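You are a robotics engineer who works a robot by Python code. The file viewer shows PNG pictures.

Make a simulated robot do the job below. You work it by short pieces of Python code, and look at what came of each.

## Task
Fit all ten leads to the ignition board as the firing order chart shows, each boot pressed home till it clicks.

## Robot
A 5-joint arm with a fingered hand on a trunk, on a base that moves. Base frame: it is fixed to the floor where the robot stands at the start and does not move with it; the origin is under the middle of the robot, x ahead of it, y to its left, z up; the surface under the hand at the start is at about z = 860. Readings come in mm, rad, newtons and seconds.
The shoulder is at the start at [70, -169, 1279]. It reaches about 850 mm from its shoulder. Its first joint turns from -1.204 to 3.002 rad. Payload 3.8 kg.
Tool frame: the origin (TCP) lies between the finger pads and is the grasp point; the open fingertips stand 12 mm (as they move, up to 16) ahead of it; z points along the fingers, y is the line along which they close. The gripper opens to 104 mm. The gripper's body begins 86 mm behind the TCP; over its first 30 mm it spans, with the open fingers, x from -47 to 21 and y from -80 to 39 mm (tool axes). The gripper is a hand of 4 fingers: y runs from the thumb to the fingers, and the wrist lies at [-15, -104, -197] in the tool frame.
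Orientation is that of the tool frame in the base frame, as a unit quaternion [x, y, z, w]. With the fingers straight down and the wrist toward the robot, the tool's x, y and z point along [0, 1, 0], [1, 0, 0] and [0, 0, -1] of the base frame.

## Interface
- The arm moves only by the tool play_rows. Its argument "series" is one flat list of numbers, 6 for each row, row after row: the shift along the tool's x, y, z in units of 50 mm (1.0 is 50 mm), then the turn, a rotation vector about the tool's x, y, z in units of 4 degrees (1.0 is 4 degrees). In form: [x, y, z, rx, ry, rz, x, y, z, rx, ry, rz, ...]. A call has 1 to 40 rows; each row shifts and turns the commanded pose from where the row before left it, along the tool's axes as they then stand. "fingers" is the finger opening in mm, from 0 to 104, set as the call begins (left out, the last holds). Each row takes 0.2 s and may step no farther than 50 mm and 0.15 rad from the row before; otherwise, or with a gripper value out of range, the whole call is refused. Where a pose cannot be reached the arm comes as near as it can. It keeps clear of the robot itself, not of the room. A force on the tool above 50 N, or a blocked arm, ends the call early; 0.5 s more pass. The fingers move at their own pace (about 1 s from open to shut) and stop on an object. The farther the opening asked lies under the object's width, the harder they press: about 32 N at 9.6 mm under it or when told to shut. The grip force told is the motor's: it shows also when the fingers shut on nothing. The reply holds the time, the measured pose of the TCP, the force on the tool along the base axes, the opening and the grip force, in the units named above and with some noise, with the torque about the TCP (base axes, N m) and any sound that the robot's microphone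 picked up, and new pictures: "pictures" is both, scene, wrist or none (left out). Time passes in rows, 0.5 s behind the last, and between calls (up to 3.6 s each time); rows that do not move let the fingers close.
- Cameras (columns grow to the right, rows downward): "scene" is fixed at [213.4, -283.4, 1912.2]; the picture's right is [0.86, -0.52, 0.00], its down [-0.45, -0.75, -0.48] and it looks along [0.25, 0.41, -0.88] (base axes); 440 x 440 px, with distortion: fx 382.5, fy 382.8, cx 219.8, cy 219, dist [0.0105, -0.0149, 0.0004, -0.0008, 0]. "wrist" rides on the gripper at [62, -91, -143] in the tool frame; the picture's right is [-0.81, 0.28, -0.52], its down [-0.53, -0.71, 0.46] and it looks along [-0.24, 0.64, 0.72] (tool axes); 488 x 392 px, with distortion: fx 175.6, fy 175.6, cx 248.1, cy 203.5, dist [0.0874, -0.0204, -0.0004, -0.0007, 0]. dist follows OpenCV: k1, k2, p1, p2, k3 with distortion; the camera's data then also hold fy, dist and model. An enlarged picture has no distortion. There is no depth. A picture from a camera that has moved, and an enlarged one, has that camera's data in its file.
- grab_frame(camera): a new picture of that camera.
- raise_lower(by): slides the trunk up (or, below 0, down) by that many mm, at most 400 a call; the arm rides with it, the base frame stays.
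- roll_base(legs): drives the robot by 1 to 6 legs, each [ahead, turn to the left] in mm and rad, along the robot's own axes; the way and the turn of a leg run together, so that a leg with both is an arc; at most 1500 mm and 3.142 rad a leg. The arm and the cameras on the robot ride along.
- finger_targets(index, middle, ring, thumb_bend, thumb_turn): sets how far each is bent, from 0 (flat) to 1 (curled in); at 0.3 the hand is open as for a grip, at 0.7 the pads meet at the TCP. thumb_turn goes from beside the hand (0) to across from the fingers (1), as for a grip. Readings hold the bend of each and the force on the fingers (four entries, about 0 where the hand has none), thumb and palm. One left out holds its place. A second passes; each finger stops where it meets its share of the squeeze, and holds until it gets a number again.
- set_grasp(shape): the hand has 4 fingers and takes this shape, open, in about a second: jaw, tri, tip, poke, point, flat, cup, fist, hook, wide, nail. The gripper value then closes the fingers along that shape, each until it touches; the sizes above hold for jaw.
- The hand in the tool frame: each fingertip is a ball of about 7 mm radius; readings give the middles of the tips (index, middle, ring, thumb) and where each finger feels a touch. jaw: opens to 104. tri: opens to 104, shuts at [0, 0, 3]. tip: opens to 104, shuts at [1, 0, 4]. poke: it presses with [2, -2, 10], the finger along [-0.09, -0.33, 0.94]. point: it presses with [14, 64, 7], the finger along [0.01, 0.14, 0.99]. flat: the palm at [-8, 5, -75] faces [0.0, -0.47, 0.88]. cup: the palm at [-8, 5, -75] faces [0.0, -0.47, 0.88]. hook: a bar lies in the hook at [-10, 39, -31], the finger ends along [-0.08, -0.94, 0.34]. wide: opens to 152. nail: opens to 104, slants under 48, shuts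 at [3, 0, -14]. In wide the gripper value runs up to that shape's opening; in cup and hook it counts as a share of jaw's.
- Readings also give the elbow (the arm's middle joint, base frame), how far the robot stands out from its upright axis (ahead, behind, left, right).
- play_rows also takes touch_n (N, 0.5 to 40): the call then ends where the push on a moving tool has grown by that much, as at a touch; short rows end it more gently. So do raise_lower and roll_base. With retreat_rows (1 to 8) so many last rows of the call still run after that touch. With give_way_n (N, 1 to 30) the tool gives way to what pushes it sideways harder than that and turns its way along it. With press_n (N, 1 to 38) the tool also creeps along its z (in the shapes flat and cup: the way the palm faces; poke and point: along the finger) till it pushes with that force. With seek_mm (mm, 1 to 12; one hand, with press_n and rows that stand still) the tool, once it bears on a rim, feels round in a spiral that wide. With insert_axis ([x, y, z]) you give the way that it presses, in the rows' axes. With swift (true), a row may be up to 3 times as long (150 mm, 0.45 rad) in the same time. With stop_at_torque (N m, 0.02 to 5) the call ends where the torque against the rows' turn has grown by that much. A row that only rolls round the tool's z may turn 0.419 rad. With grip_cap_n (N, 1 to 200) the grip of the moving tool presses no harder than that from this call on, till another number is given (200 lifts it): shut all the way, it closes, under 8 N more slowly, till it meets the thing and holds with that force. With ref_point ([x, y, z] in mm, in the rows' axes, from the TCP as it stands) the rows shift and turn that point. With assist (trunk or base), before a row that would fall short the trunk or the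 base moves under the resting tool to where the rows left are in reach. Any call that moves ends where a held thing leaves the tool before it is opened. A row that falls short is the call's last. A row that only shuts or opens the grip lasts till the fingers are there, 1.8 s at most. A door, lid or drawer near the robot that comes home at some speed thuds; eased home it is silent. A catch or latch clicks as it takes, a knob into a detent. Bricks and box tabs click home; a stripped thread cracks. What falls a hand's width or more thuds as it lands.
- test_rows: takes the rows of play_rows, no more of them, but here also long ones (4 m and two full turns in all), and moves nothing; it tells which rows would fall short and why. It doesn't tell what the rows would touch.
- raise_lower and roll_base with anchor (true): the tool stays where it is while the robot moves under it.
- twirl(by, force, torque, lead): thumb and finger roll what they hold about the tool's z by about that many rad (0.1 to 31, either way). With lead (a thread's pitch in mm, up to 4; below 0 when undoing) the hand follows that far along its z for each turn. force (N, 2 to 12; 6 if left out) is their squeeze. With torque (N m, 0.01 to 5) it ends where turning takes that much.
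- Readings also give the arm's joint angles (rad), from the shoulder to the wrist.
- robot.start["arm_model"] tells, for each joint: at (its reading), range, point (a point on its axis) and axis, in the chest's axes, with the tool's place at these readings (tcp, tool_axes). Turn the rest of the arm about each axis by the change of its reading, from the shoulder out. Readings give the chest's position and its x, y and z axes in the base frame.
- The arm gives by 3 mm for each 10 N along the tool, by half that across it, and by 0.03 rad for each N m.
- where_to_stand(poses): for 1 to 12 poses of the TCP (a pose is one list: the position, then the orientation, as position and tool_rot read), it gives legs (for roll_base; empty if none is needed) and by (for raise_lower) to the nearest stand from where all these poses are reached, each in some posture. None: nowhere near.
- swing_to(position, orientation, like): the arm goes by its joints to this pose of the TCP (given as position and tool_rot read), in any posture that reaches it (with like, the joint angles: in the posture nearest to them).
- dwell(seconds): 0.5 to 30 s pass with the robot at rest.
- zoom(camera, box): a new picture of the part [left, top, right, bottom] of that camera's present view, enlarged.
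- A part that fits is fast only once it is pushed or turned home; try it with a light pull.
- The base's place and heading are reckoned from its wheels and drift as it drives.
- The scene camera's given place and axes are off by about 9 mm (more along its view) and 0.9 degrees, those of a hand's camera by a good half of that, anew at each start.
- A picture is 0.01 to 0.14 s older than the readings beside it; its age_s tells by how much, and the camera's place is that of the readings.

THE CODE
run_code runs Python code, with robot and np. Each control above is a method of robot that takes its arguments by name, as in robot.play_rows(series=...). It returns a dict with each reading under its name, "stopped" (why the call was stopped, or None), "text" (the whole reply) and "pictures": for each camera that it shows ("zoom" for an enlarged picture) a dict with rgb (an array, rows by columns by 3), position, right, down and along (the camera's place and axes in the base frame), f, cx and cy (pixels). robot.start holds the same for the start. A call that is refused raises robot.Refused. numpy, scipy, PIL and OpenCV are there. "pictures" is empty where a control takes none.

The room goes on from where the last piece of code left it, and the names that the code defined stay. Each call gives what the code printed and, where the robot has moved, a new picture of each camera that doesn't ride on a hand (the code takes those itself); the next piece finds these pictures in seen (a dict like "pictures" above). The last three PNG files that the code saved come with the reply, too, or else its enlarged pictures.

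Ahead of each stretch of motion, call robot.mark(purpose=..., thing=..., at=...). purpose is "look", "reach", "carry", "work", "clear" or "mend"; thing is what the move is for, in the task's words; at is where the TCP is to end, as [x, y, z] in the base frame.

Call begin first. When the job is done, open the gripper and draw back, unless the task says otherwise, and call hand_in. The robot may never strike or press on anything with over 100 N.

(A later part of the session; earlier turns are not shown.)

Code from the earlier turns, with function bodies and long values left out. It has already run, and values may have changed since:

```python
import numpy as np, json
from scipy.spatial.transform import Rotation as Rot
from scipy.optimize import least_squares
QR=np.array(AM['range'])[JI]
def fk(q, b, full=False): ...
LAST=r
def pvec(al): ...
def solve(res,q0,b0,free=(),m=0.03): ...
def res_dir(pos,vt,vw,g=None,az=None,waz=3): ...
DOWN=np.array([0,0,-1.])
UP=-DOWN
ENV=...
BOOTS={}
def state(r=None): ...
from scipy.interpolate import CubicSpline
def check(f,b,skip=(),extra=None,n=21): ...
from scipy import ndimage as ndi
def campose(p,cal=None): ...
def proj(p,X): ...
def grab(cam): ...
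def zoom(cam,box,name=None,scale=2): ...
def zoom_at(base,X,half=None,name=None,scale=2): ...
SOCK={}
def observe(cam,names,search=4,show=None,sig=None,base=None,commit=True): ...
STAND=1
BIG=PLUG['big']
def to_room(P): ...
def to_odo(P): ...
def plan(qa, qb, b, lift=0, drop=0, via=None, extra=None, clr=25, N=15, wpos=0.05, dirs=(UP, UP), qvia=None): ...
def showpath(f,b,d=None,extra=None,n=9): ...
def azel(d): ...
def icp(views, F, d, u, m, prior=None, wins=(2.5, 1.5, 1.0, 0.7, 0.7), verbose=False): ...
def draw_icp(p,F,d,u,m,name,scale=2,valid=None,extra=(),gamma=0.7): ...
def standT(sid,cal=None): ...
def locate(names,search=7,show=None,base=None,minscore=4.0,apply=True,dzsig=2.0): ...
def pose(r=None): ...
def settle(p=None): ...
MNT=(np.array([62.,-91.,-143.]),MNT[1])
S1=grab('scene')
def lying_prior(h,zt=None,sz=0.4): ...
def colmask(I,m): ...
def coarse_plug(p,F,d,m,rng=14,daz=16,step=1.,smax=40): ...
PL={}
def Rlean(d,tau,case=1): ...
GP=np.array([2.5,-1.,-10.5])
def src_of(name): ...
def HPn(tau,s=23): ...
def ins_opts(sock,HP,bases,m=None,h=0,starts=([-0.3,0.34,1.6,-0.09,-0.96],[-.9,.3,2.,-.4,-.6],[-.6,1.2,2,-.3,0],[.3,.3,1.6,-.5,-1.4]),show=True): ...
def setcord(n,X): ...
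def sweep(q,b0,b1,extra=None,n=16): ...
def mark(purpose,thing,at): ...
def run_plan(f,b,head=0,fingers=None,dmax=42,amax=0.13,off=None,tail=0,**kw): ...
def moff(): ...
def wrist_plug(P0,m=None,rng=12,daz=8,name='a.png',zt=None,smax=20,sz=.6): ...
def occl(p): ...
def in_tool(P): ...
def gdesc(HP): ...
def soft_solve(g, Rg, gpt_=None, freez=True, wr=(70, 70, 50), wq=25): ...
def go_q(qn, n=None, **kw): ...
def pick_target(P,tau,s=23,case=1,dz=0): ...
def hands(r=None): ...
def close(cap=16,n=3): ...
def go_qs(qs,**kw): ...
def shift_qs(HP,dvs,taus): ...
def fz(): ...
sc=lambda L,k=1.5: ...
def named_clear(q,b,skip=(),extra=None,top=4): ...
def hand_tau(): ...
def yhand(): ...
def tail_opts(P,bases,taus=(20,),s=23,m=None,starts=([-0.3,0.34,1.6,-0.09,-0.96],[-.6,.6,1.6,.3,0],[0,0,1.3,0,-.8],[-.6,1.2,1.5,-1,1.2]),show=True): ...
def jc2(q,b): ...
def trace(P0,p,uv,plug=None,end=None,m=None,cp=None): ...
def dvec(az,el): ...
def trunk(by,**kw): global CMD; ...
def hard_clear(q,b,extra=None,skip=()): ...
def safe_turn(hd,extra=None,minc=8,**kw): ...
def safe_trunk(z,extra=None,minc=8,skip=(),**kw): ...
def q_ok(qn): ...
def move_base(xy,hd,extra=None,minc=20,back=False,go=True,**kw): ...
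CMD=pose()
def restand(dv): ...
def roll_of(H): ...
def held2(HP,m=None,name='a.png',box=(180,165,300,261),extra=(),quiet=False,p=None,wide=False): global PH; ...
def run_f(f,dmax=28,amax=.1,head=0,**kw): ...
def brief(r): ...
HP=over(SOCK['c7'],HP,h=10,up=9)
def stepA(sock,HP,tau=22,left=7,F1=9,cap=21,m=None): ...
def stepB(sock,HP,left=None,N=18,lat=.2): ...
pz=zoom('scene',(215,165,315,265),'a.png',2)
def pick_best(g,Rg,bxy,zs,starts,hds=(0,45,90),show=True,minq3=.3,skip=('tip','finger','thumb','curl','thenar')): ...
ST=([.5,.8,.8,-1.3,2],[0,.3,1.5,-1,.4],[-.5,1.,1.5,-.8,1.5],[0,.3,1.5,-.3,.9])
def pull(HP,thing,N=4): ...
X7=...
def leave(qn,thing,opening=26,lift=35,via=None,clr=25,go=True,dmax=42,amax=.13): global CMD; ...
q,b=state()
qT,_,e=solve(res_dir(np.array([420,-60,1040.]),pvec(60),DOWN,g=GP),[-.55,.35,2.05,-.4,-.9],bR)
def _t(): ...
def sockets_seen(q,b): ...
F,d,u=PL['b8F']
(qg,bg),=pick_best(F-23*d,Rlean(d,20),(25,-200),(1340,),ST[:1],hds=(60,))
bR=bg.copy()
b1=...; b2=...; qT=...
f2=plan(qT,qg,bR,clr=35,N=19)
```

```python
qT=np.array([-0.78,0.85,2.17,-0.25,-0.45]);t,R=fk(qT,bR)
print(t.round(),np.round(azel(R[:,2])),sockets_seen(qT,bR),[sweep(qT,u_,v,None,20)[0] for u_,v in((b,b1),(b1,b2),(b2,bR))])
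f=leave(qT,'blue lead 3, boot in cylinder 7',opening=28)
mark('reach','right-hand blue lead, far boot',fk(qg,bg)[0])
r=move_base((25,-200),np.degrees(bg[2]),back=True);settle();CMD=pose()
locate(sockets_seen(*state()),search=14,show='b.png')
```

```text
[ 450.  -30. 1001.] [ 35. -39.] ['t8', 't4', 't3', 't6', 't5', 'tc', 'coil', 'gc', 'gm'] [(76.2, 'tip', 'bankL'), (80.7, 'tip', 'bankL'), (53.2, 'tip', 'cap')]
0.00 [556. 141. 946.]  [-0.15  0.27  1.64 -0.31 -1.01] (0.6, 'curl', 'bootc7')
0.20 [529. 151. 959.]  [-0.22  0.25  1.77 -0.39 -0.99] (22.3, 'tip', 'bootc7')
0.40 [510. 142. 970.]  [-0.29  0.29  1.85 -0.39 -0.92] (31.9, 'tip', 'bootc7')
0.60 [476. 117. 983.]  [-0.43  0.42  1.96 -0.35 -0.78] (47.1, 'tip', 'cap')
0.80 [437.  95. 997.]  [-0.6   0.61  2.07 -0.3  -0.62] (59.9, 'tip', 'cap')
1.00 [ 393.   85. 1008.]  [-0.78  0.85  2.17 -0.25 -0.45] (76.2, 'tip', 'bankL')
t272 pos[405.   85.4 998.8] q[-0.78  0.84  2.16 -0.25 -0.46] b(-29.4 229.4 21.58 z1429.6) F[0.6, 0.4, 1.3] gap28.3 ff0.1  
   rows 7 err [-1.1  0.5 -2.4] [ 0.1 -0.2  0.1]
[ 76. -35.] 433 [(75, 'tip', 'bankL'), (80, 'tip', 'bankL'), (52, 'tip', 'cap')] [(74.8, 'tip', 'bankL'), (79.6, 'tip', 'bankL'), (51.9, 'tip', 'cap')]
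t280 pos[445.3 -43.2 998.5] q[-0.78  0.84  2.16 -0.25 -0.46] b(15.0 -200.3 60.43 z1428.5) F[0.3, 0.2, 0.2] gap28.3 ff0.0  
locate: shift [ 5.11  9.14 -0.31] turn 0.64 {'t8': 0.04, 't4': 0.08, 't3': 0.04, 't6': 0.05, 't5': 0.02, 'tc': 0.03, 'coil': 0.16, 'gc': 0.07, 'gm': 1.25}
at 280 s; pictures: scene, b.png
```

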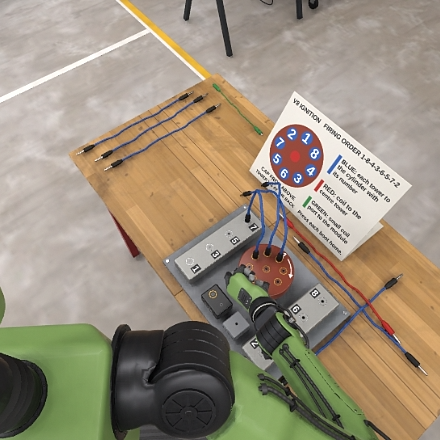

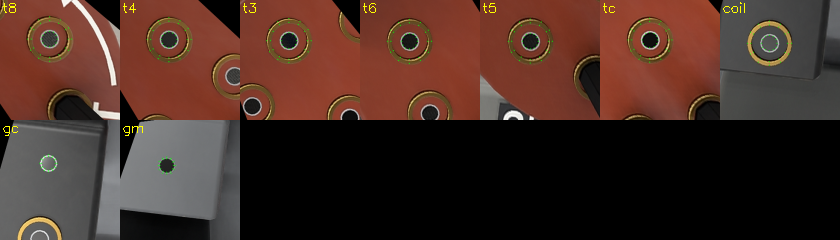

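```python
def _t():
    ow=observe('wrist',['gm','gc','coil'],5,commit=False);os_=observe('scene',['gm','gc','coil'],5,commit=False,base=S1)
    for n in ow:
        A=np.zeros((3,3));bb=np.zeros(3);L=[]
        for X,k,s_,p in(ow[n],os_[n]):
            o=campose(p)[0];v=(X-o)/np.linalg.norm(X-o);M=np.eye(3)-np.outer(v,v);A+=M;bb+=M@o;L.append((M,o))
        X=np.linalg.solve(A,bb);print(n,X,X-SOCK[n],'miss',[round(np.linalg.norm(M@(X-o)),2) for M,o in L],ow[n][1:3],os_[n][1:3])
        if n=='gm': res=X
    return res
GM_NEW=_t()
def pick_here(P,tau,q0,z0,s=23,case=1,wz=60):
    # grasp posture and trunk height at the present heading
    g,Rg=pick_target(P,tau,s,case);b=state()[1].copy();b[3]=z0
    def res(t,R): return np.r_[t+R@GP-g,Rot.from_matrix(R@Rg.T).as_rotvec()*[200,200,wz]]
    q_,b_,e=solve(res,q0,b,[3]);print(q_,'z %.0f'%b_[3],'rot',np.degrees(Rot.from_matrix(fk(q_,b_)[1]@Rg.T).as_rotvec()).round(1),named_clear(q_,b_,('tip',)));return q_,b_
qg,bg=pick_here(PL['b8F'],20,qg,1340);q,b=state()
f=plan(q,qg,b,via=[[560,-200,1030],[720,-260,1010]],clr=35,N=21,wpos=.12);showpath(f,b,None,None,9);print(check(f,b,n=41))
```

```text
gm [367.15 -97.24 922.21] [ 0.33 -0.48  2.58] miss [np.float64(0.0), np.float64(0.0)] (np.float64(0.9552152903826927), np.float64(4.717474051261371)) (np.float64(0.9402782062325171), np.float64(5.534968088986801))
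gc [358.76 -34.11 922.14] [-0.04  0.06 -0.12] miss [np.float64(0.01), np.float64(0.01)] (np.float64(0.983658058961953), np.float64(7.474572837688484)) (np.float64(0.9911741520706746), np.float64(6.846829994398687))
coil [354.07   1.64 921.99] [-0.04  0.15 -0.26] miss [np.float64(0.02), np.float64(0.02)] (np.float64(1.0080411115652164), np.float64(7.03304715781366)) (np.float64(1.0054470274162237), np.float64(7.357708488107917))
[ 0.4   0.79  0.69 -1.35  2.26] z 1340 rot [-0. -0. -0.] [(12, 'curl', 'table'), (14, 'cam', 'chart'), (91, 'palm', 'plate'), (94, 'cuff', 'bankR')]
0.00 [ 434.  -49. 1005.]  [-0.78  0.84  2.16 -0.25 -0.46] (50.4, 'tip', 'cap')
0.12 [509. -66. 988.]  [-0.69  0.95  2.05 -0.38 -0.24] (27.6, 'tip', 'cap')
0.25 [ 633. -102.  974.]  [-0.49  0.95  1.8  -0.6   0.04] (41.0, 'finger', 'cap')
0.38 [ 662. -116.  956.]  [-0.36  0.87  1.68 -0.76  0.36] (33.6, 'tip', 'bankR')
0.50 [ 701. -166.  935.]  [-0.26  0.85  1.49 -0.92  0.69] (33.9, 'tip', 'chart')
0.62 [ 747. -188.  936.]  [-0.09  0.83  1.27 -1.03  1.04] (41.2, 'palm', 'chart')
0.75 [ 780. -212.  951.]  [ 0.07  0.83  1.09 -1.18  1.42] (47.0, 'thenar', 'chart')
0.88 [ 795. -237.  959.]  [ 0.22  0.82  0.9  -1.3   1.83] (50.2, 'cam', 'chart')
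1.00 [ 802. -236.  960.]  [ 0.4   0.79  0.69 -1.35  2.26] (32.3, 'cam', 'chart')
(((5.3, 'finger', 'boott1'), np.float64(0.18)), np.float64(0.35))
at 280 s; pictures: 695_zoom.png, 696_zoom.png, 697_zoom.png
```

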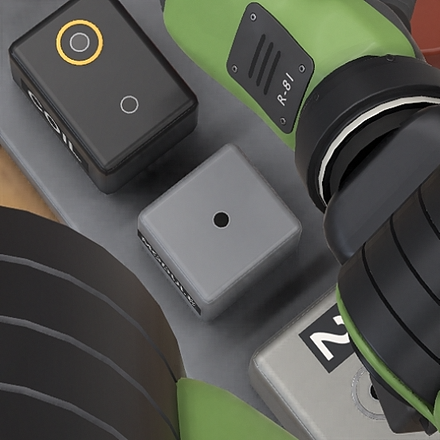

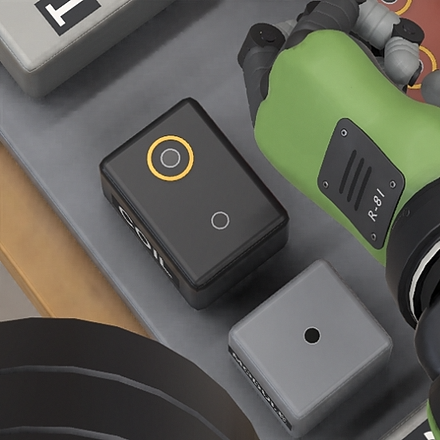

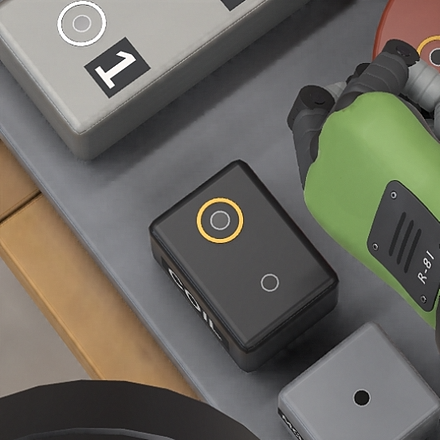

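```python
SOCK['gm']=GM_NEW;ENV['mod']=922.2
def via_path(qa,qb,b,vias,g=None):
    # vias: (share of the joint path, room position of the grip point)
    g=GP if g is None else g;S_=[0];Q=[qa]
    for s,P in vias:
        ql=qa+(qb-qa)*s;P=to_odo(np.array(P,float))
        x=least_squares(lambda q:np.r_[fk(q,b)[0]+fk(q,b)[1]@g-P,(q-ql)*np.array([25,25,25,25,60])],np.clip(ql,QR[:,0]+.07,QR[:,1]-.07),bounds=(QR[:,0]+.06,QR[:,1]-.06)).x;S_.append(s);Q.append(x)
    return CubicSpline(S_+[1],np.array(Q+[qb]),bc_type='natural')
f=via_path(q,qg,b,[(.25,[560,-170,1030]),(.55,[720,-250,1010]),(.82,[795,-250,985])]);showpath(f,b,None,None,9);print(check(f,b,n=61))
run_plan(f,b,off=moff(),dry=True)
```

```text
0.00 [ 434.  -49. 1005.]  [-0.78  0.84  2.16 -0.25 -0.46] (50.4, 'tip', 'cap')
0.12 [ 490. -119. 1002.]  [-0.79  1.06  2.26 -0.84 -0.13] (33.0, 'tip', 'cap')
0.25 [ 552. -181. 1030.]  [-0.77  1.19  2.25 -1.26  0.2 ] (68.2, 'finger', 'cap')
0.38 [ 621. -221. 1036.]  [-0.67  1.19  2.06 -1.41  0.54] (95.7, 'tip', 'bankR')
0.50 [ 689. -254. 1019.]  [-0.49  1.11  1.76 -1.4   0.88] (97.5, 'finger', 'chart')
0.62 [ 743. -276. 1004.]  [-0.26  1.01  1.45 -1.4   1.23] (99.1, 'thenar', 'chart')
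0.75 [ 776. -277.  996.]  [-0.    0.93  1.17 -1.44  1.57] (87.4, 'cam', 'chart')
0.88 [ 794. -261.  981.]  [ 0.22  0.86  0.92 -1.43  1.91] (50.0, 'cam', 'chart')
1.00 [ 802. -236.  960.]  [ 0.4   0.79  0.69 -1.35  2.26] (32.3, 'cam', 'chart')
(((31.8, 'tip', 'cap'), np.float64(0.1)), np.float64(0.24))
34 every row is in reach
at 280 s; pictures: scene
```

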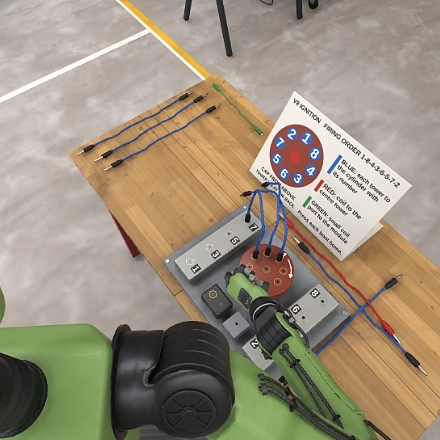

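```python
r=run_plan(f,b,off=moff(),amax=.142,fingers=28);settle();CMD=pose()
r=safe_trunk(bg[3]+42,touch_n=6);settle();CMD=pose()
P2=wrist_plug(PL['b8F'])
pz=zoom('scene',(320,210,440,330),'b.png',2)
```

```text
t287 pos[ 803.9 -236.   944.9] q[ 0.39  0.79  0.7  -1.35  2.27] b(15.5 -201.0 60.48 z1429.5) F[-0.5, -0.3, 0.3] gap28.3 ff0.0  
   rows 31 err [-0.4  0.6 -0.9] [-0.1  0.2 -0.2]
trunk (21, 'cam', 'chart')
t290 pos[ 802.2 -234.6  896.4] q[ 0.39  0.79  0.7  -1.35  2.26] b(15.6 -200.4 60.48 z1383.0) F[-1.1, 0.4, -0.4] gap28.3 ff0.1  
face [ 827.6 -215.1  868.4] az 4.0 el 2.4 score 0.84 fit 47/59 0.07 moved [-5.8  -2.39  0.92] u [-0.02 -0.28  0.96]
at 290 s; pictures: scene, a.png, b.png
```

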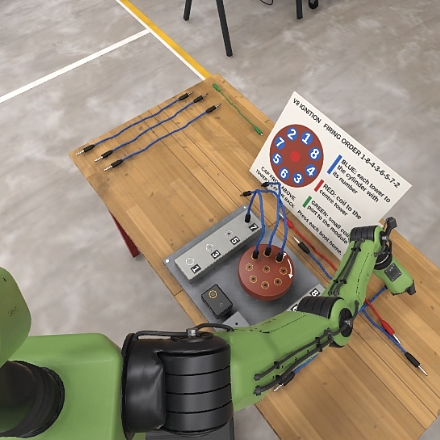

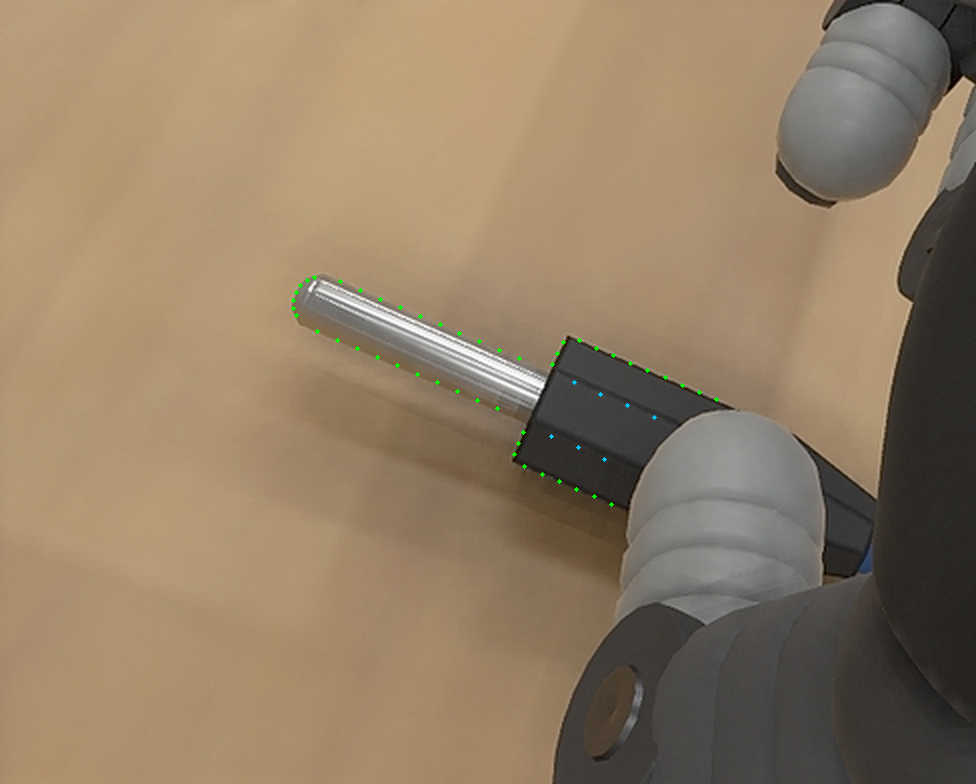

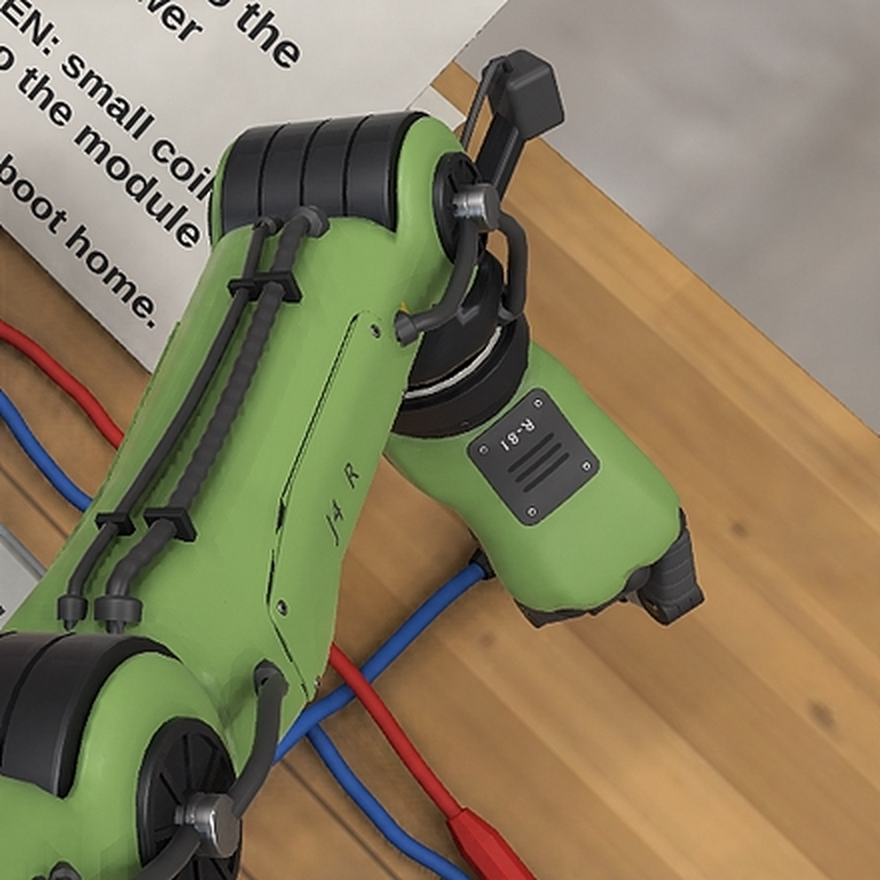

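```python
def descend(P,tau,s=23,m=None,case=1,dz=0,zt=None,opening=25,**kw):
    m=m or BIG;P=(np.r_[P[0][:2],(ENV['table'] if zt is None else zt)+m['h']],P[1]*[1,1,0]/np.linalg.norm(P[1][:2]),P[2]);tg=pick_target(P,tau,s,case,dz)
    qn,d_=soft_solve(*tg);go_q(qn,fingers=opening);settle();qn,d_=soft_solve(*tg);safe_trunk(state()[1][3]+d_,skip=('tip','finger','thumb','curl','thenar'),minc=5,**kw);settle();print('dead reckoning',gdesc(in_tool(P)) if case==1 else in_tool(P)[0]);return P
P2=descend(P2,20,dz=.5,opening=26,touch_n=6)
P3=wrist_plug(P2,rng=2,daz=4,sz=1.5);print(gdesc(in_tool(P3)),roll_of(in_tool(P3)))
```

```text
soft: dq [-0.   -0.   -0.01 -0.01  0.02] dz -36.5 pos err [ 0. -0.  0.] rot err [-0.    0.01  0.01]
t291 pos[ 799.7 -239.1  893.4] q[ 0.39  0.78  0.69 -1.36  2.28] b(15.5 -200.4 60.48 z1383.0) F[0.2, 0.4, 0.9] gap25.9 ff0.1  
   rows 1 err [ 1.3 -0.8 -0.3] [-0.2 -0.2 -0.2]
soft: dq [-0.   -0.    0.01 -0.01  0.01] dz -37.3 pos err [ 0. -0.  0.] rot err [0.01 0.01 0.  ]
trunk (16, 'cam', 'chart')
t294 pos[ 798.4 -239.5  856.7] q[ 0.38  0.78  0.7  -1.37  2.28] b(15.9 -201.0 60.48 z1343.8) F[-0.2, 0.9, -0.7] gap25.6 ff0.1  
dead reckoning s 21.8 axis-GP [ 0.3 -1.5 -0.7] mid -0.6 tau 19.8 dy 0.002
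face [ 828.44 -214.39  872.16] az 2.7 el 0.6 score 0.98 fit 55/69 0.09 moved [0.84 0.71 4.76] u [-0.   -0.14  0.99]
s 22.6 axis-GP [ 1.8 -2.6 -5. ] mid -0.6 tau 19.2 dy 0.024 -8.209154268204642
at 294 s; pictures: scene, a.png
```

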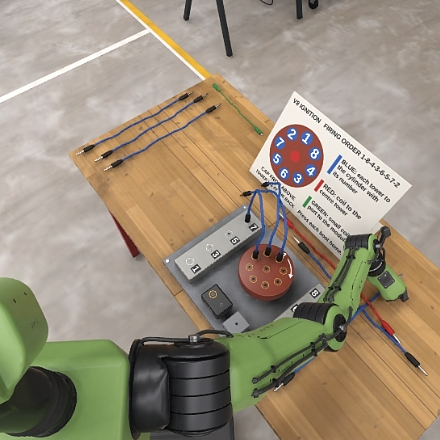

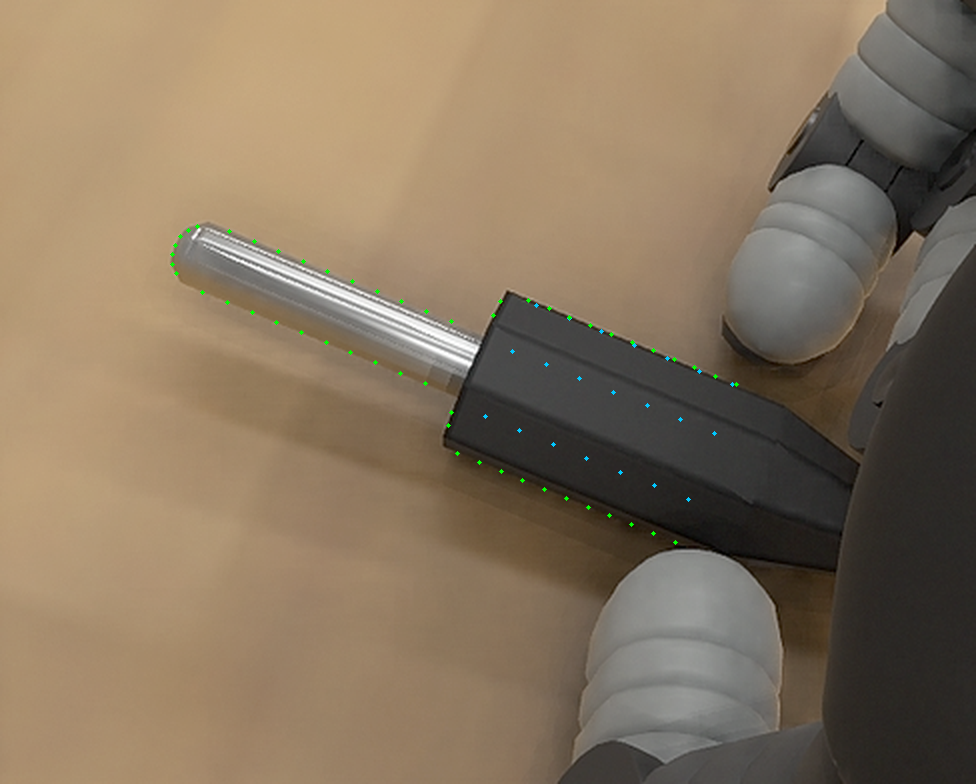

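```python
def wrist_plug(P0,m=None,rng=12,daz=8,name='a.png',zt=None,smax=20,sz=.8,coarse=True):
    m=m or BIG;settle();F,d,u=P0;w=grab('wrist');p=zoom_at(w,F,50);sc_=0
    if coarse: sc_,F,d=coarse_plug(p,F,d,m,rng,daz,smax=smax)
    vv=occl(p);best=None
    for rl in(0,15,-15):
        for k in(0,1.5,-1.5):
            o=icp([(p,vv)],F+d*k,d,Rot.from_rotvec(d*np.radians(rl)).apply(UP),m,lying_prior(m['h'],zt,sz),(2,1.3,.9,.7));s_=o[3]['n']-.7*(o[3]['of']-o[3]['n'])-60*o[3]['rms']
            if best is None or s_>best[0]: best=(s_,o)
        if best[1][3]['n']>.95*best[1][3]['of']: break
    F,d,u,inf=best[1];draw_icp(p,F,d,u,m,name,1.6,valid=vv)
    print('face',F,'az %.1f el %.1f'%tuple(azel(d)),'score %.2f fit %d/%d %.2f'%(sc_,inf['n'],inf['of'],inf['rms']),'moved',F-P0[0],'u',u)
    return F,d,u
P3=wrist_plug(P2,rng=3,daz=4,sz=1.5);print(gdesc(in_tool(P3)),roll_of(in_tool(P3)))
```

```text
face [ 829.33 -216.33  868.86] az 4.0 el 3.2 score 1.00 fit 72/73 0.10 moved [ 1.73 -1.23  1.46] u [-0.02 -0.41  0.91]
s 23.5 axis-GP [ 0.3 -0.1 -0.9] mid -0.6 tau 16.6 dy 0.002 20.789732403134067
at 294 s; pictures: a.png
```

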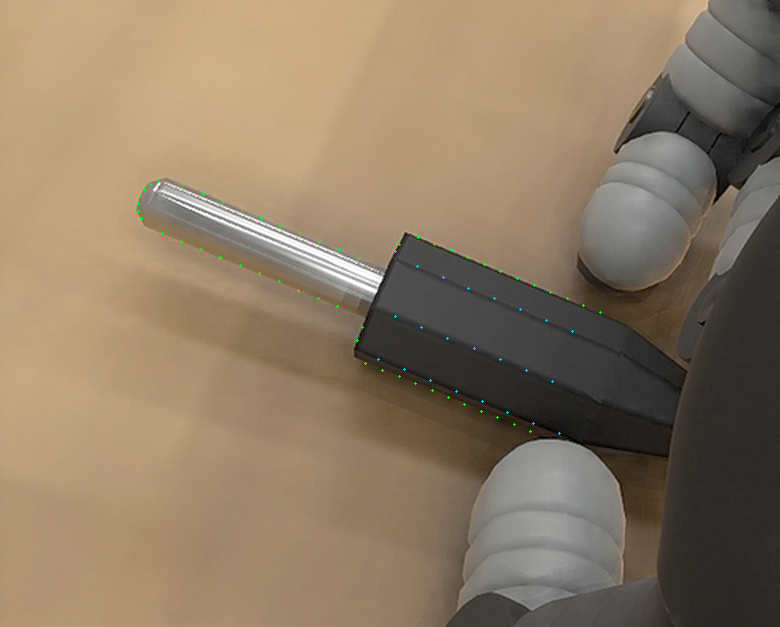

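```python
HP=in_tool(P3);r=close(16,5);HP=held2(HP,wide=True)
q,b=state()
def _t():
    for g,az,zz in(([800,-300,882],0,1344),([795,-380,885],-8,1344),([780,-420,900],-15,1344)):
        for tau in(20,):
            Rg=Rlean(dvec(az,0),tau);qq,_,e=solve(res_dir(to_odo(np.array(g,float)),Rg.T@UP,UP,g=GP),q,b);t,R=fk(qq,b);print(g,qq,'%.1f'%e,'pin az %.0f'%azel(R@HP[1])[0],hard_clear(qq,b,None,('tip',)),'sv %.0f'%jc2(qq,b))
    for dh in(-6,-10,-13):
        bb=b.copy();bb[2]+=np.radians(dh);t,R=fk(q,bb);print(dh,to_room(t+R@GP).round())
_t()
```

```text
t296 pos[ 798.  -239.5  856.7] q[ 0.38  0.78  0.7  -1.37  2.28] b(15.5 -201.0 60.48 z1344.0) F[-1.6, 0.9, 0.0] gap9.4 ff15.5  ['mean force: [-0.14, 0.05, 0.28]']
  tips [5.1, 10.9, -14.4] [4.5, -13.9, -15.0] ff [13.4, 0.1, 0.0, 0.0, 13.1, 0.0] touch [[4.0, 7.3, -10.0], [5.0, -9.0, -12.1]] M [-0.01, -0.04, 0.0]
s 21.3 axis-GP [ 0.2  0.5 -0.7] mid -1.5 tau 15.7 dy -0.019 roll 19 tilt 94.1 fit 58/62 tip 6 0.09 tip [52.04 -1.46  2.76]
[800, -300, 882] [ 0.59  0.85  0.3  -1.36  2.43] 0.0 pin az -19 (28, 'curl', 'table') sv 43
[795, -380, 885] [ 0.62  0.93  0.06 -1.18  2.38] 4.4 pin az -21 (31, 'curl', 'table') sv 46
[780, -420, 900] [ 0.59  0.97  0.06 -1.25  2.43] 17.6 pin az -27 (47, 'thumb', 'table') sv 51
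-6 [ 799. -301.  866.]
-10 [ 790. -355.  866.]
-13 [ 781. -395.  866.]
at 296 s; pictures: scene, a.png
```

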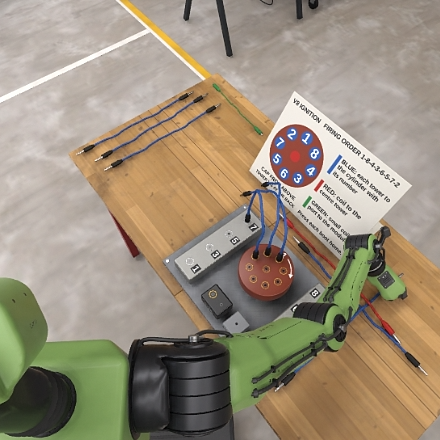

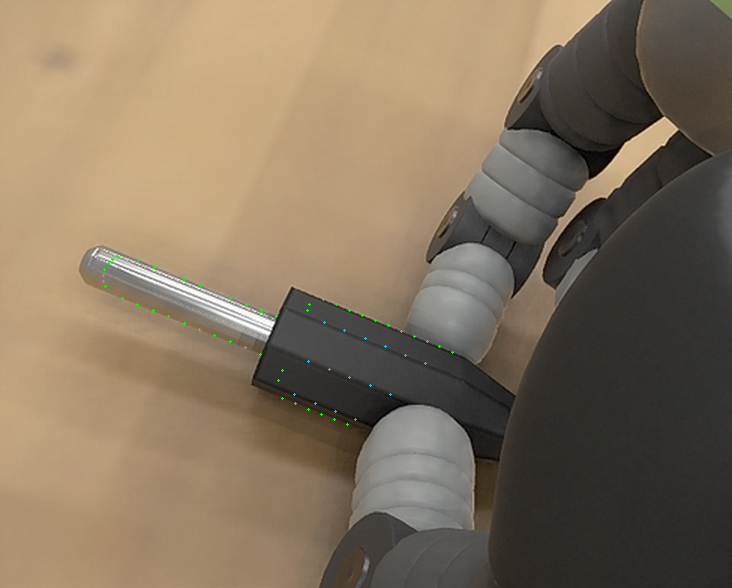

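```python
def face_contrast(p,F,d,m):
    Sc=colmask(p['rgb'],m);O=campose(p)[0];v=(F-O)/np.linalg.norm(F-O);n=np.cross(v,d);n/=np.linalg.norm(n);e=abs(v@d)/np.sqrt(1-(v@d)**2)*5.5;K=np.array([-5.6,-4.8,-4.1,4.1,4.8,5.6])*m['rb']/7.7
    g=lambda s:ndi.map_coordinates(Sc,proj(p,F+d*s+K[:,None]*n)[:,::-1].T,order=1,mode='nearest').mean()
    return (g(-1.2)+g(-2))/2-(g(e+1)+g(e+2))/2
def held2(HP,m=None,name='a.png',box=(180,165,300,261),extra=(),quiet=False,p=None,wide=False):
    m=m or BIG;p=p or zoom('wrist',box);t,R=settle();B,o=standT(STAND);t=B@t+o;R=B@R;Ft,dt,ut=HP
    ft=np.array(LAST['fingertips']);ym=(ft[0,1]+ft[3,1])/2;vv=occl(p)
    def pr(F,d,u):
        Fl,dl=R.T@(F-t),R.T@d;c=Fl-dl*((Fl-GP)@dl)
        return np.r_[(c[1]-ym-0.4)/.6,(c[2]-GP[2]+.8)/1.5,dl[1]/.05]
    best=None;c0=Ft-dt*((Ft-GP)@dt);s0=(Ft-GP)@dt;cands=[];c0[1]=ym+.4
    DS=np.arange(-5,12.1,.5);fc=np.array([face_contrast(p,R@(c0+dt*(s0+x))+t,R@dt,m) for x in DS])-np.abs(DS)*.01;dsb=np.mean(DS[fc>fc.max()-.06]) if fc.max()>.45 else 0
    for da in(0,-4,4,-9)+((9,-15,-22) if wide else()):
        for ds in(dsb,dsb+1.5,dsb-1.5)+((0,) if abs(dsb)>2 else()):
            d0=Rot.from_rotvec([0,-np.radians(da),0]).apply(dt);cands.append((c0+d0*(s0+ds),d0))
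    y=np.array([0,1.,0])
    for F0,d0 in cands:
        for u0 in(y,ut,Rot.from_rotvec(d0*.35).apply(y)):
            F,d,u,inf=icp([(p,vv)],R@F0+t,R@d0,R@u0,m,pr,(1.6,1.1,.8,.6,.6))
            K=inf['D'][0][1][3];inf['ntip']=int(((K==3)&(np.abs(inf['raw'][0])<.3)&(inf['D'][0][4]>.2)).sum());inf['pc']=(pr(F,d,u)**2).sum();inf['fc']=face_contrast(p,F,d,m)
            inf['sc']=inf['n']+inf['ntip']-60*inf['rms']-.7*(inf['of']-inf['n'])-inf['pc']+15*inf['fc']
            if best is None or inf['sc']>best[3]['sc']: best=(F,d,u,inf)
        if best[3]['n']>.92*best[3]['of'] and best[3]['ntip']>5 and best[3]['pc']<6 and best[3]['fc']>fc.max()-.25: break
    F,d,u,inf=best
    if name: draw_icp(p,F,d,u,m,name,1.5,valid=vv,extra=extra)
    H=R.T@(F-t),R.T@d,R.T@u;global PH;PH=p
    if not quiet: print(gdesc(H),'roll %.0f tilt %.1f fit %d/%d tip %d %.2f fc %.1f'%(roll_of(H),np.degrees(np.arccos(-d[2])),inf['n'],inf['of'],inf['ntip'],inf['rms'],inf['fc']),'tip',H[0]+m['pin']*H[1])
    return H
HP=held2(in_tool(P3),name=None)
mark('carry','right-hand blue lead out from under the red lead, to cap tower 8',[775,-410,868])
r=trunk(12);r=safe_turn(60.48-13,touch_n=6);hands();HP=held2(HP,wide=True)
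pz=zoom('scene',(290,270,440,420),'b.png',2)
```

```text
s 24.9 axis-GP [ 0.1  0.9 -0.1] mid -1.5 tau 15.1 dy -0.024 roll 19 tilt 94.7 fit 67/68 tip 7 0.08 fc 1.0 tip [55.57 -1.48  3.66]
t296 pos[ 799.  -240.6  867.7] q[ 0.38  0.78  0.7  -1.37  2.28] b(16.2 -200.8 60.48 z1355.6) F[-0.3, -1.0, -0.3] gap9.3 ff16.4  
turn (14, 'tip', 'table') (13.9, 'tip', 'table')
t299 pos[ 768.9 -418.6  867.9] q[ 0.38  0.78  0.7  -1.37  2.28] b(15.8 -200.9 47.22 z1355.6) F[0.4, -0.3, -0.3] gap9.4 ff16.2  
  tips [5.1, 10.9, -14.4] [4.5, -13.9, -15.0] ff [13.2, 0.1, 0.0, 0.1, 13.4, 0.0] touch [[5.1, 7.2, -10.6], [4.3, -8.7, -12.0]] M [0.01, 0.0, 0.01]
s 25.0 axis-GP [ 0.   0.9 -0.1] mid -1.5 tau 13.5 dy -0.005 roll 20 tilt 96.3 fit 65/68 tip 7 0.08 fc 1.0 tip [56.05 -0.33  2.25]
at 299 s; pictures: scene, a.png, b.png
```

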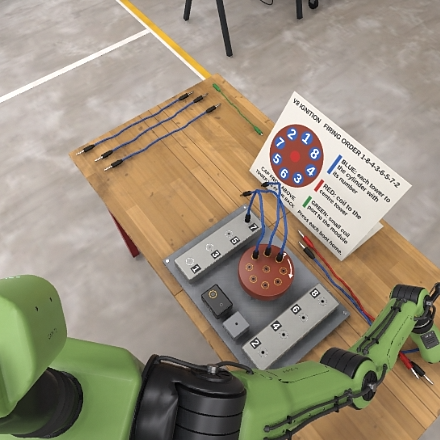

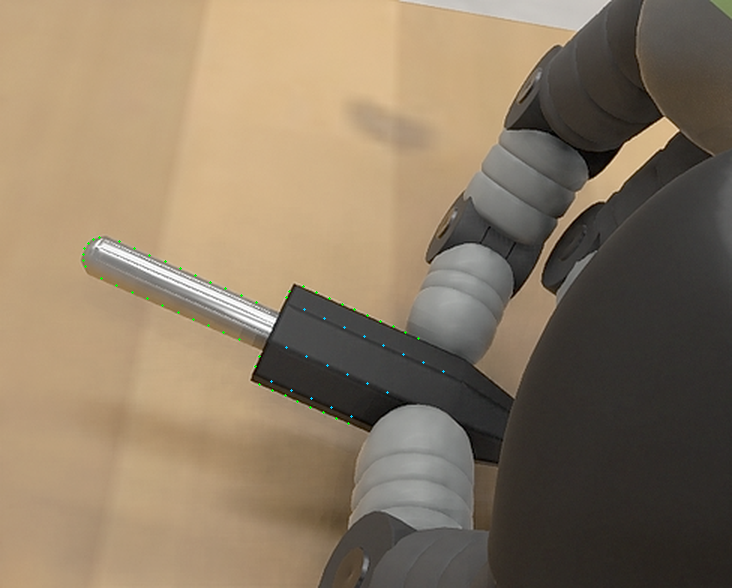

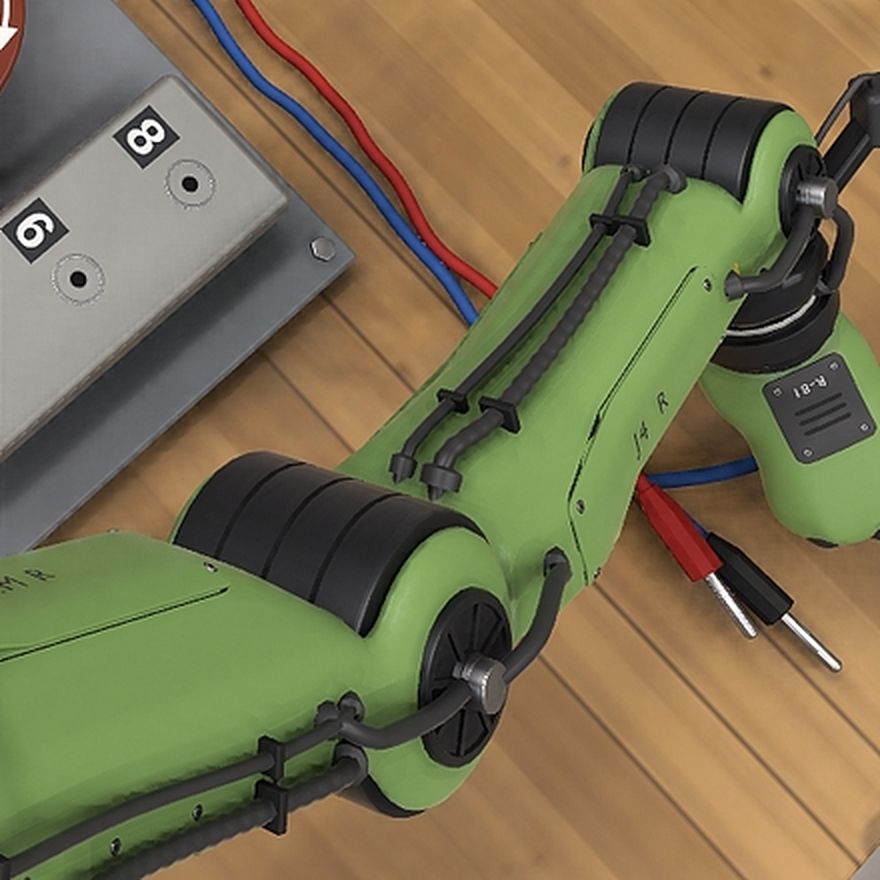

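```python
import inspect
names=[n for n,v in globals().items() if inspect.isfunction(v)]
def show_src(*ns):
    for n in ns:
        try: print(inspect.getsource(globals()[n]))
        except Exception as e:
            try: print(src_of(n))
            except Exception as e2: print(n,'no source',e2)
print([n for n in names][:60])
show_src('src_of','grab','zoom','zoom_at','save','proj','ray','onz','sc','state','pose','settle','fk','solve','res_dir','res_pose','pvec')
```

```text
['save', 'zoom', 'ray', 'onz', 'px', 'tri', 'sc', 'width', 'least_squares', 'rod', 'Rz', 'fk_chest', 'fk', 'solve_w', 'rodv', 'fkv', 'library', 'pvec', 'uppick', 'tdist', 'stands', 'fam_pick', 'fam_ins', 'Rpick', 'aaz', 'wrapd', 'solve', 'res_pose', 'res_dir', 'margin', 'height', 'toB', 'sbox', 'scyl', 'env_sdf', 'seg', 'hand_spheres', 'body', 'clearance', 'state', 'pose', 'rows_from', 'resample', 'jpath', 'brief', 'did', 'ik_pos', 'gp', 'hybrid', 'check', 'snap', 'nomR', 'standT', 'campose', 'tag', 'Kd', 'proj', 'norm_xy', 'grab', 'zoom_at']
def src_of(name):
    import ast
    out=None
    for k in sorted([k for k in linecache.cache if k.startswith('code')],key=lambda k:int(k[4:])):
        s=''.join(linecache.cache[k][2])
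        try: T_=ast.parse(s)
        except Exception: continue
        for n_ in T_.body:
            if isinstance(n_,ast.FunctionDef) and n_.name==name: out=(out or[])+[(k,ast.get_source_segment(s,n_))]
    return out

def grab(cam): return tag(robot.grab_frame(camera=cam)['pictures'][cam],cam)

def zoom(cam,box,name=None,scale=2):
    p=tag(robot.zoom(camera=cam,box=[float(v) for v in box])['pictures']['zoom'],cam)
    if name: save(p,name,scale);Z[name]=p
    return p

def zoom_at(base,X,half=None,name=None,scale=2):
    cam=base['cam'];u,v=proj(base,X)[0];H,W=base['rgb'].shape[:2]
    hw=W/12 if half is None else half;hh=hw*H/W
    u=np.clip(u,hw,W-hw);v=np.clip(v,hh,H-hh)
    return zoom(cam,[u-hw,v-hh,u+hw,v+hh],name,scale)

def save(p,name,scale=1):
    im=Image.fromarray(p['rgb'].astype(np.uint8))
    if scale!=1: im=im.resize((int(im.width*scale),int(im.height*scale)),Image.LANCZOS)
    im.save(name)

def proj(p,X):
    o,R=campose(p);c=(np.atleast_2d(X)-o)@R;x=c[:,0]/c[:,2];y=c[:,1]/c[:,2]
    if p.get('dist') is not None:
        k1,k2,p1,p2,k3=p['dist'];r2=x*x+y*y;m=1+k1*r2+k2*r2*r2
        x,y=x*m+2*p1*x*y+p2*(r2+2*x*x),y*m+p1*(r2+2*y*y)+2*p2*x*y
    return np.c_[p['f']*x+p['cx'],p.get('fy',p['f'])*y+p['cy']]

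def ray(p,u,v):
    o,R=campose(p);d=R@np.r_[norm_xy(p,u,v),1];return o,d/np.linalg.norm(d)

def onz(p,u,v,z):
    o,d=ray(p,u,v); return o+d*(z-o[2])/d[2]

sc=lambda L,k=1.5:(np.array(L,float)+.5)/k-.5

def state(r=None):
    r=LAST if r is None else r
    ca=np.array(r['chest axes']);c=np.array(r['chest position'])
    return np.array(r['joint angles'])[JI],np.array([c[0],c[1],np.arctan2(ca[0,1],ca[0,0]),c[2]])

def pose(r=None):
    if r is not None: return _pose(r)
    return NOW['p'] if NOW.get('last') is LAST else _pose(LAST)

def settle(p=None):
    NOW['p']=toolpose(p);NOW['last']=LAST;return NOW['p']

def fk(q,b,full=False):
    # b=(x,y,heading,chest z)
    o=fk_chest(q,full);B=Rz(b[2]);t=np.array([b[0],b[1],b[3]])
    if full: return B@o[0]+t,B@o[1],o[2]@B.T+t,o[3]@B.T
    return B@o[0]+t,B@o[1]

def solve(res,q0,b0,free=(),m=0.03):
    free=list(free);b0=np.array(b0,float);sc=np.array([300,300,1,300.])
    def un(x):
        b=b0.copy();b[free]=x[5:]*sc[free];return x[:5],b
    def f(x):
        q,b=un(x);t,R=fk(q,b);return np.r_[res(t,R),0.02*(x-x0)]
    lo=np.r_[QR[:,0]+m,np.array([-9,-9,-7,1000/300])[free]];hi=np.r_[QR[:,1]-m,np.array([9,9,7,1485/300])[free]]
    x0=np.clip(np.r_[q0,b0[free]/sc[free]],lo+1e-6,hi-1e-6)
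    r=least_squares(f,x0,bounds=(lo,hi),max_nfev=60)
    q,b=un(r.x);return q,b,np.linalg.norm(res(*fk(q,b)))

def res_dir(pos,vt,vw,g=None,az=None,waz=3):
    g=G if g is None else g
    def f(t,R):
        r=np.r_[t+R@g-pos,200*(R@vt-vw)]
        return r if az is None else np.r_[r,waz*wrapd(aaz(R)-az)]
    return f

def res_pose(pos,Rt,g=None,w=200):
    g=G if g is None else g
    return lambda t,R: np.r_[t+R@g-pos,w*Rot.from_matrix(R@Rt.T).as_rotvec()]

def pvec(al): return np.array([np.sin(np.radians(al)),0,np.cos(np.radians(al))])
at 299 s; pictures: none, as the robot has not moved
```

```python
show_src('run_path','run_poses','run_plan','run_f','go_q','go_qs','shift_free','shift_qs','trunk','drive','turn_to','safe_turn','safe_trunk','move_base','mark','moff','fk_off','plan','via_path','showpath','check','sweep','named_clear','hard_clear')
```

```text
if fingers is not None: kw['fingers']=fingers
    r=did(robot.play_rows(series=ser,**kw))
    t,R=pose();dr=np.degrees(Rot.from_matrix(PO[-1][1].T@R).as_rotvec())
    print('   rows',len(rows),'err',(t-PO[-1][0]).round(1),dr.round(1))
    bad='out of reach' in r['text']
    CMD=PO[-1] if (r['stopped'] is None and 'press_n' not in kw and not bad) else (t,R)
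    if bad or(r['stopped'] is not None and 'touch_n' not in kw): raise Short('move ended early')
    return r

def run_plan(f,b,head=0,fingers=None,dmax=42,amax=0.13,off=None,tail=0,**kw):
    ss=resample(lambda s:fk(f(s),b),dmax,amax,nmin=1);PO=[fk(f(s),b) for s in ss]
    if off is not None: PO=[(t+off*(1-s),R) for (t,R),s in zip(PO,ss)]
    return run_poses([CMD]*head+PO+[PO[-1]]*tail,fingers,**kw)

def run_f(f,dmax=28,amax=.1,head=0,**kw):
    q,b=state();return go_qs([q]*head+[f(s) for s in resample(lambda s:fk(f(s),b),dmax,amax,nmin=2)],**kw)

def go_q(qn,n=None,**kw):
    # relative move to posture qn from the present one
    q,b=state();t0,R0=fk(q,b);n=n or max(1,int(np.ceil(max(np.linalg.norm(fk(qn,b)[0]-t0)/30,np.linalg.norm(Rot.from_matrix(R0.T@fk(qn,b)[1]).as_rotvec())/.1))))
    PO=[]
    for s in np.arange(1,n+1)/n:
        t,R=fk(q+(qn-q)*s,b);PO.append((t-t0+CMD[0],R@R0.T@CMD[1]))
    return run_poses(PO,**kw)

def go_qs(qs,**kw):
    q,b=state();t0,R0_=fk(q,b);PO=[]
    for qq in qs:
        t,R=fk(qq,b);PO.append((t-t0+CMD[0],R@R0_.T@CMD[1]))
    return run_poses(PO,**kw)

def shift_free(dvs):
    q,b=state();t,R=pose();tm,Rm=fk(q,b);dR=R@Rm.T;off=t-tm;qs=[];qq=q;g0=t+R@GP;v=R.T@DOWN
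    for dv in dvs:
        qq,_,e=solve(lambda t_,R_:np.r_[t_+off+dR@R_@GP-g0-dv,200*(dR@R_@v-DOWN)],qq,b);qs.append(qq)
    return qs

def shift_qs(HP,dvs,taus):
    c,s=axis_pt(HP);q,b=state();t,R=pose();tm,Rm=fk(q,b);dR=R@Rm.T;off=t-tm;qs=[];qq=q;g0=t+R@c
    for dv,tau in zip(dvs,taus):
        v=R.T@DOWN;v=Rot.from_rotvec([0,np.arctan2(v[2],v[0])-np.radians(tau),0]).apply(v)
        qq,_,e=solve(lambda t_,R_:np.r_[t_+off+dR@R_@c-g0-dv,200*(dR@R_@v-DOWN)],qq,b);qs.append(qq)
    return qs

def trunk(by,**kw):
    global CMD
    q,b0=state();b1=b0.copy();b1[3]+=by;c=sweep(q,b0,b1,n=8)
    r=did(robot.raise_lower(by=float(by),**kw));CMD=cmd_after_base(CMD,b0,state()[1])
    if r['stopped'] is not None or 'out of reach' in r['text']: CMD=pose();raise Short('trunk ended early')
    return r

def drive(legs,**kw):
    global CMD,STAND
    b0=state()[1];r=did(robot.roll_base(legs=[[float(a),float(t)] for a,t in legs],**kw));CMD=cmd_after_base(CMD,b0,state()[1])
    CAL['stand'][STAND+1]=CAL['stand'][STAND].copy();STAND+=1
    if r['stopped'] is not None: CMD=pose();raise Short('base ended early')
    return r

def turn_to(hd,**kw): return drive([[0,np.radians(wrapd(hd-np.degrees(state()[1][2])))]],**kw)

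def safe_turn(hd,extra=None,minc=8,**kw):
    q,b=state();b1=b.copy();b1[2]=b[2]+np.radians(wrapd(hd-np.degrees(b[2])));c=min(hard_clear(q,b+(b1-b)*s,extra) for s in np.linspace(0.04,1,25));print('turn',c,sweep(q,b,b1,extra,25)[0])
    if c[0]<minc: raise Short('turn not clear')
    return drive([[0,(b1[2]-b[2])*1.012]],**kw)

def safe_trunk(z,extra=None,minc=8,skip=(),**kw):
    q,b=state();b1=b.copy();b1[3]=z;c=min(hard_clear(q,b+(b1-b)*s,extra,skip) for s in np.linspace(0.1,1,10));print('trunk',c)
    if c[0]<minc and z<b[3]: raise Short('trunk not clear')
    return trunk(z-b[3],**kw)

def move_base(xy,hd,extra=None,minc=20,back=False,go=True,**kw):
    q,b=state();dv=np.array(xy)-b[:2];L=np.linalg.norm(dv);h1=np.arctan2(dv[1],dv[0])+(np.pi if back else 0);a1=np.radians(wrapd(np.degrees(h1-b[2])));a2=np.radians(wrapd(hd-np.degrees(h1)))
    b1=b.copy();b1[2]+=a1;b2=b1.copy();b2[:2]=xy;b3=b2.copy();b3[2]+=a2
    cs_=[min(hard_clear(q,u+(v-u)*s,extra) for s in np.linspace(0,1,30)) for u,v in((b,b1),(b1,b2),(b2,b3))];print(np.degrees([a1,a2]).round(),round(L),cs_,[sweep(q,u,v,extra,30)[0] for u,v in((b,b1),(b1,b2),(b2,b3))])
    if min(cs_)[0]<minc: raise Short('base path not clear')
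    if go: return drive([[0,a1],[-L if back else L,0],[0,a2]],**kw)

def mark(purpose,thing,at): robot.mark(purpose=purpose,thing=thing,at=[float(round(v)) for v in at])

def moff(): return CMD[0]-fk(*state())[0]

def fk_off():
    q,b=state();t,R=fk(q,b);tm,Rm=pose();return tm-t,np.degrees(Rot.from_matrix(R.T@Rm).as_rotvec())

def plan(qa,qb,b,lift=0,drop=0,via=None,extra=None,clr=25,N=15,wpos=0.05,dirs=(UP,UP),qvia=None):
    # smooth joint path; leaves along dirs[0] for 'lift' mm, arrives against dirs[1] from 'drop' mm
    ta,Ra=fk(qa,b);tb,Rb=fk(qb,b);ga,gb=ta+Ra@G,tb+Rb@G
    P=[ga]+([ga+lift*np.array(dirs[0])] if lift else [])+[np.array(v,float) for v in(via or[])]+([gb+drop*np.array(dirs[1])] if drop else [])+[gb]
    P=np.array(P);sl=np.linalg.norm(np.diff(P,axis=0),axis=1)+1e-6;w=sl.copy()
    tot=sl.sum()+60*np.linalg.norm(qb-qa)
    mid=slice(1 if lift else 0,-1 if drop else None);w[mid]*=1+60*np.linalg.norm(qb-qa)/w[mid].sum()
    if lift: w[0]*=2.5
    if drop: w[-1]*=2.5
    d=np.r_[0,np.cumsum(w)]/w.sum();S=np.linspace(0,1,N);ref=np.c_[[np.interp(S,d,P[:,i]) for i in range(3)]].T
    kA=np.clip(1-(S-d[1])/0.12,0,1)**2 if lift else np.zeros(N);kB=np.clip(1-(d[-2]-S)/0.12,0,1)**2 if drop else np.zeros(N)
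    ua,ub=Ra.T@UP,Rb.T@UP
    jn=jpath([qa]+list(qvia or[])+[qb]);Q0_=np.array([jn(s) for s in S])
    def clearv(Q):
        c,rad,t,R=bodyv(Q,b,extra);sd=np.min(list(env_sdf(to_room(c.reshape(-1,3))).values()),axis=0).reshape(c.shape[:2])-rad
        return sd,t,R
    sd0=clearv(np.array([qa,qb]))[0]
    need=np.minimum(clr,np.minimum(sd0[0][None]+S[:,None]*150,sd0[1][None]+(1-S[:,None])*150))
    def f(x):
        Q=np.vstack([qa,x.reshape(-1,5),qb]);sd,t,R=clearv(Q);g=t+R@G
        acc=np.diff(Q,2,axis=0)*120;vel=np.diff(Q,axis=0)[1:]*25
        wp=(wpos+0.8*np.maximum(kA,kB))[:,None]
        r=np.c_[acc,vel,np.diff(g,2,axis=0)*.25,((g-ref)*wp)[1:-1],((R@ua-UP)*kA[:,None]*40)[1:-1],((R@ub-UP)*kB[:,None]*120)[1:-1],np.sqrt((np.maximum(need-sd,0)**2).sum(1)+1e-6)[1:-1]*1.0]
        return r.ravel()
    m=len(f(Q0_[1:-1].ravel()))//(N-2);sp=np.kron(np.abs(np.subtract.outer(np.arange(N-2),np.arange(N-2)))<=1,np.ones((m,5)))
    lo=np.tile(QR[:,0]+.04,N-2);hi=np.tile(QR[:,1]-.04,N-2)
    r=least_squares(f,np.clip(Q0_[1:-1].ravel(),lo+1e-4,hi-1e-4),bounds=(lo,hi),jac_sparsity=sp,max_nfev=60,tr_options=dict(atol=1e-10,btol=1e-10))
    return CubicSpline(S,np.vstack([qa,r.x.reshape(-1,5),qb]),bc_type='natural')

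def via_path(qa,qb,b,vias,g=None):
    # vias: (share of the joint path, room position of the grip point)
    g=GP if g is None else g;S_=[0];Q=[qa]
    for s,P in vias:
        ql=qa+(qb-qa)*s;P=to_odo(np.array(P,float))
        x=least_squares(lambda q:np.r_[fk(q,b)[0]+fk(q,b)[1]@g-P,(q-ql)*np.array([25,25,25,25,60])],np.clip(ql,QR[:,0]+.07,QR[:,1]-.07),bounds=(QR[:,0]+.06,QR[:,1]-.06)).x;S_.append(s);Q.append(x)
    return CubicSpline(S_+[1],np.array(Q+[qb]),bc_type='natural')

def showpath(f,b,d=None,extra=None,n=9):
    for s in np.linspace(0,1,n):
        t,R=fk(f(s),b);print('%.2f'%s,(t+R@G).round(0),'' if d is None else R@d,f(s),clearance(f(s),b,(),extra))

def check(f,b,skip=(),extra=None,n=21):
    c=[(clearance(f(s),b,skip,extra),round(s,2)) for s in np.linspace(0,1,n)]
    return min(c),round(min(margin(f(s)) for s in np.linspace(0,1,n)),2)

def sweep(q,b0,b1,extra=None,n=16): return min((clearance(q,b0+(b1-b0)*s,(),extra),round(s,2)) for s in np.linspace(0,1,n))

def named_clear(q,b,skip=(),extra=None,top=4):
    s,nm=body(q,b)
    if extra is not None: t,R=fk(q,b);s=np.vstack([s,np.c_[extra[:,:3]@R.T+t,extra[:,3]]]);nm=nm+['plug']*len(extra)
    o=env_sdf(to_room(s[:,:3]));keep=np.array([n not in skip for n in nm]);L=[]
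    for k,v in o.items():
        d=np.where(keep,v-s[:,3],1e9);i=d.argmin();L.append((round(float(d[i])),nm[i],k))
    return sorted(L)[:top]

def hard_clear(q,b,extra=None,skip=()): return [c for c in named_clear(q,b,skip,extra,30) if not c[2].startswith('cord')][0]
at 299 s; pictures: none, as the robot has not moved
```

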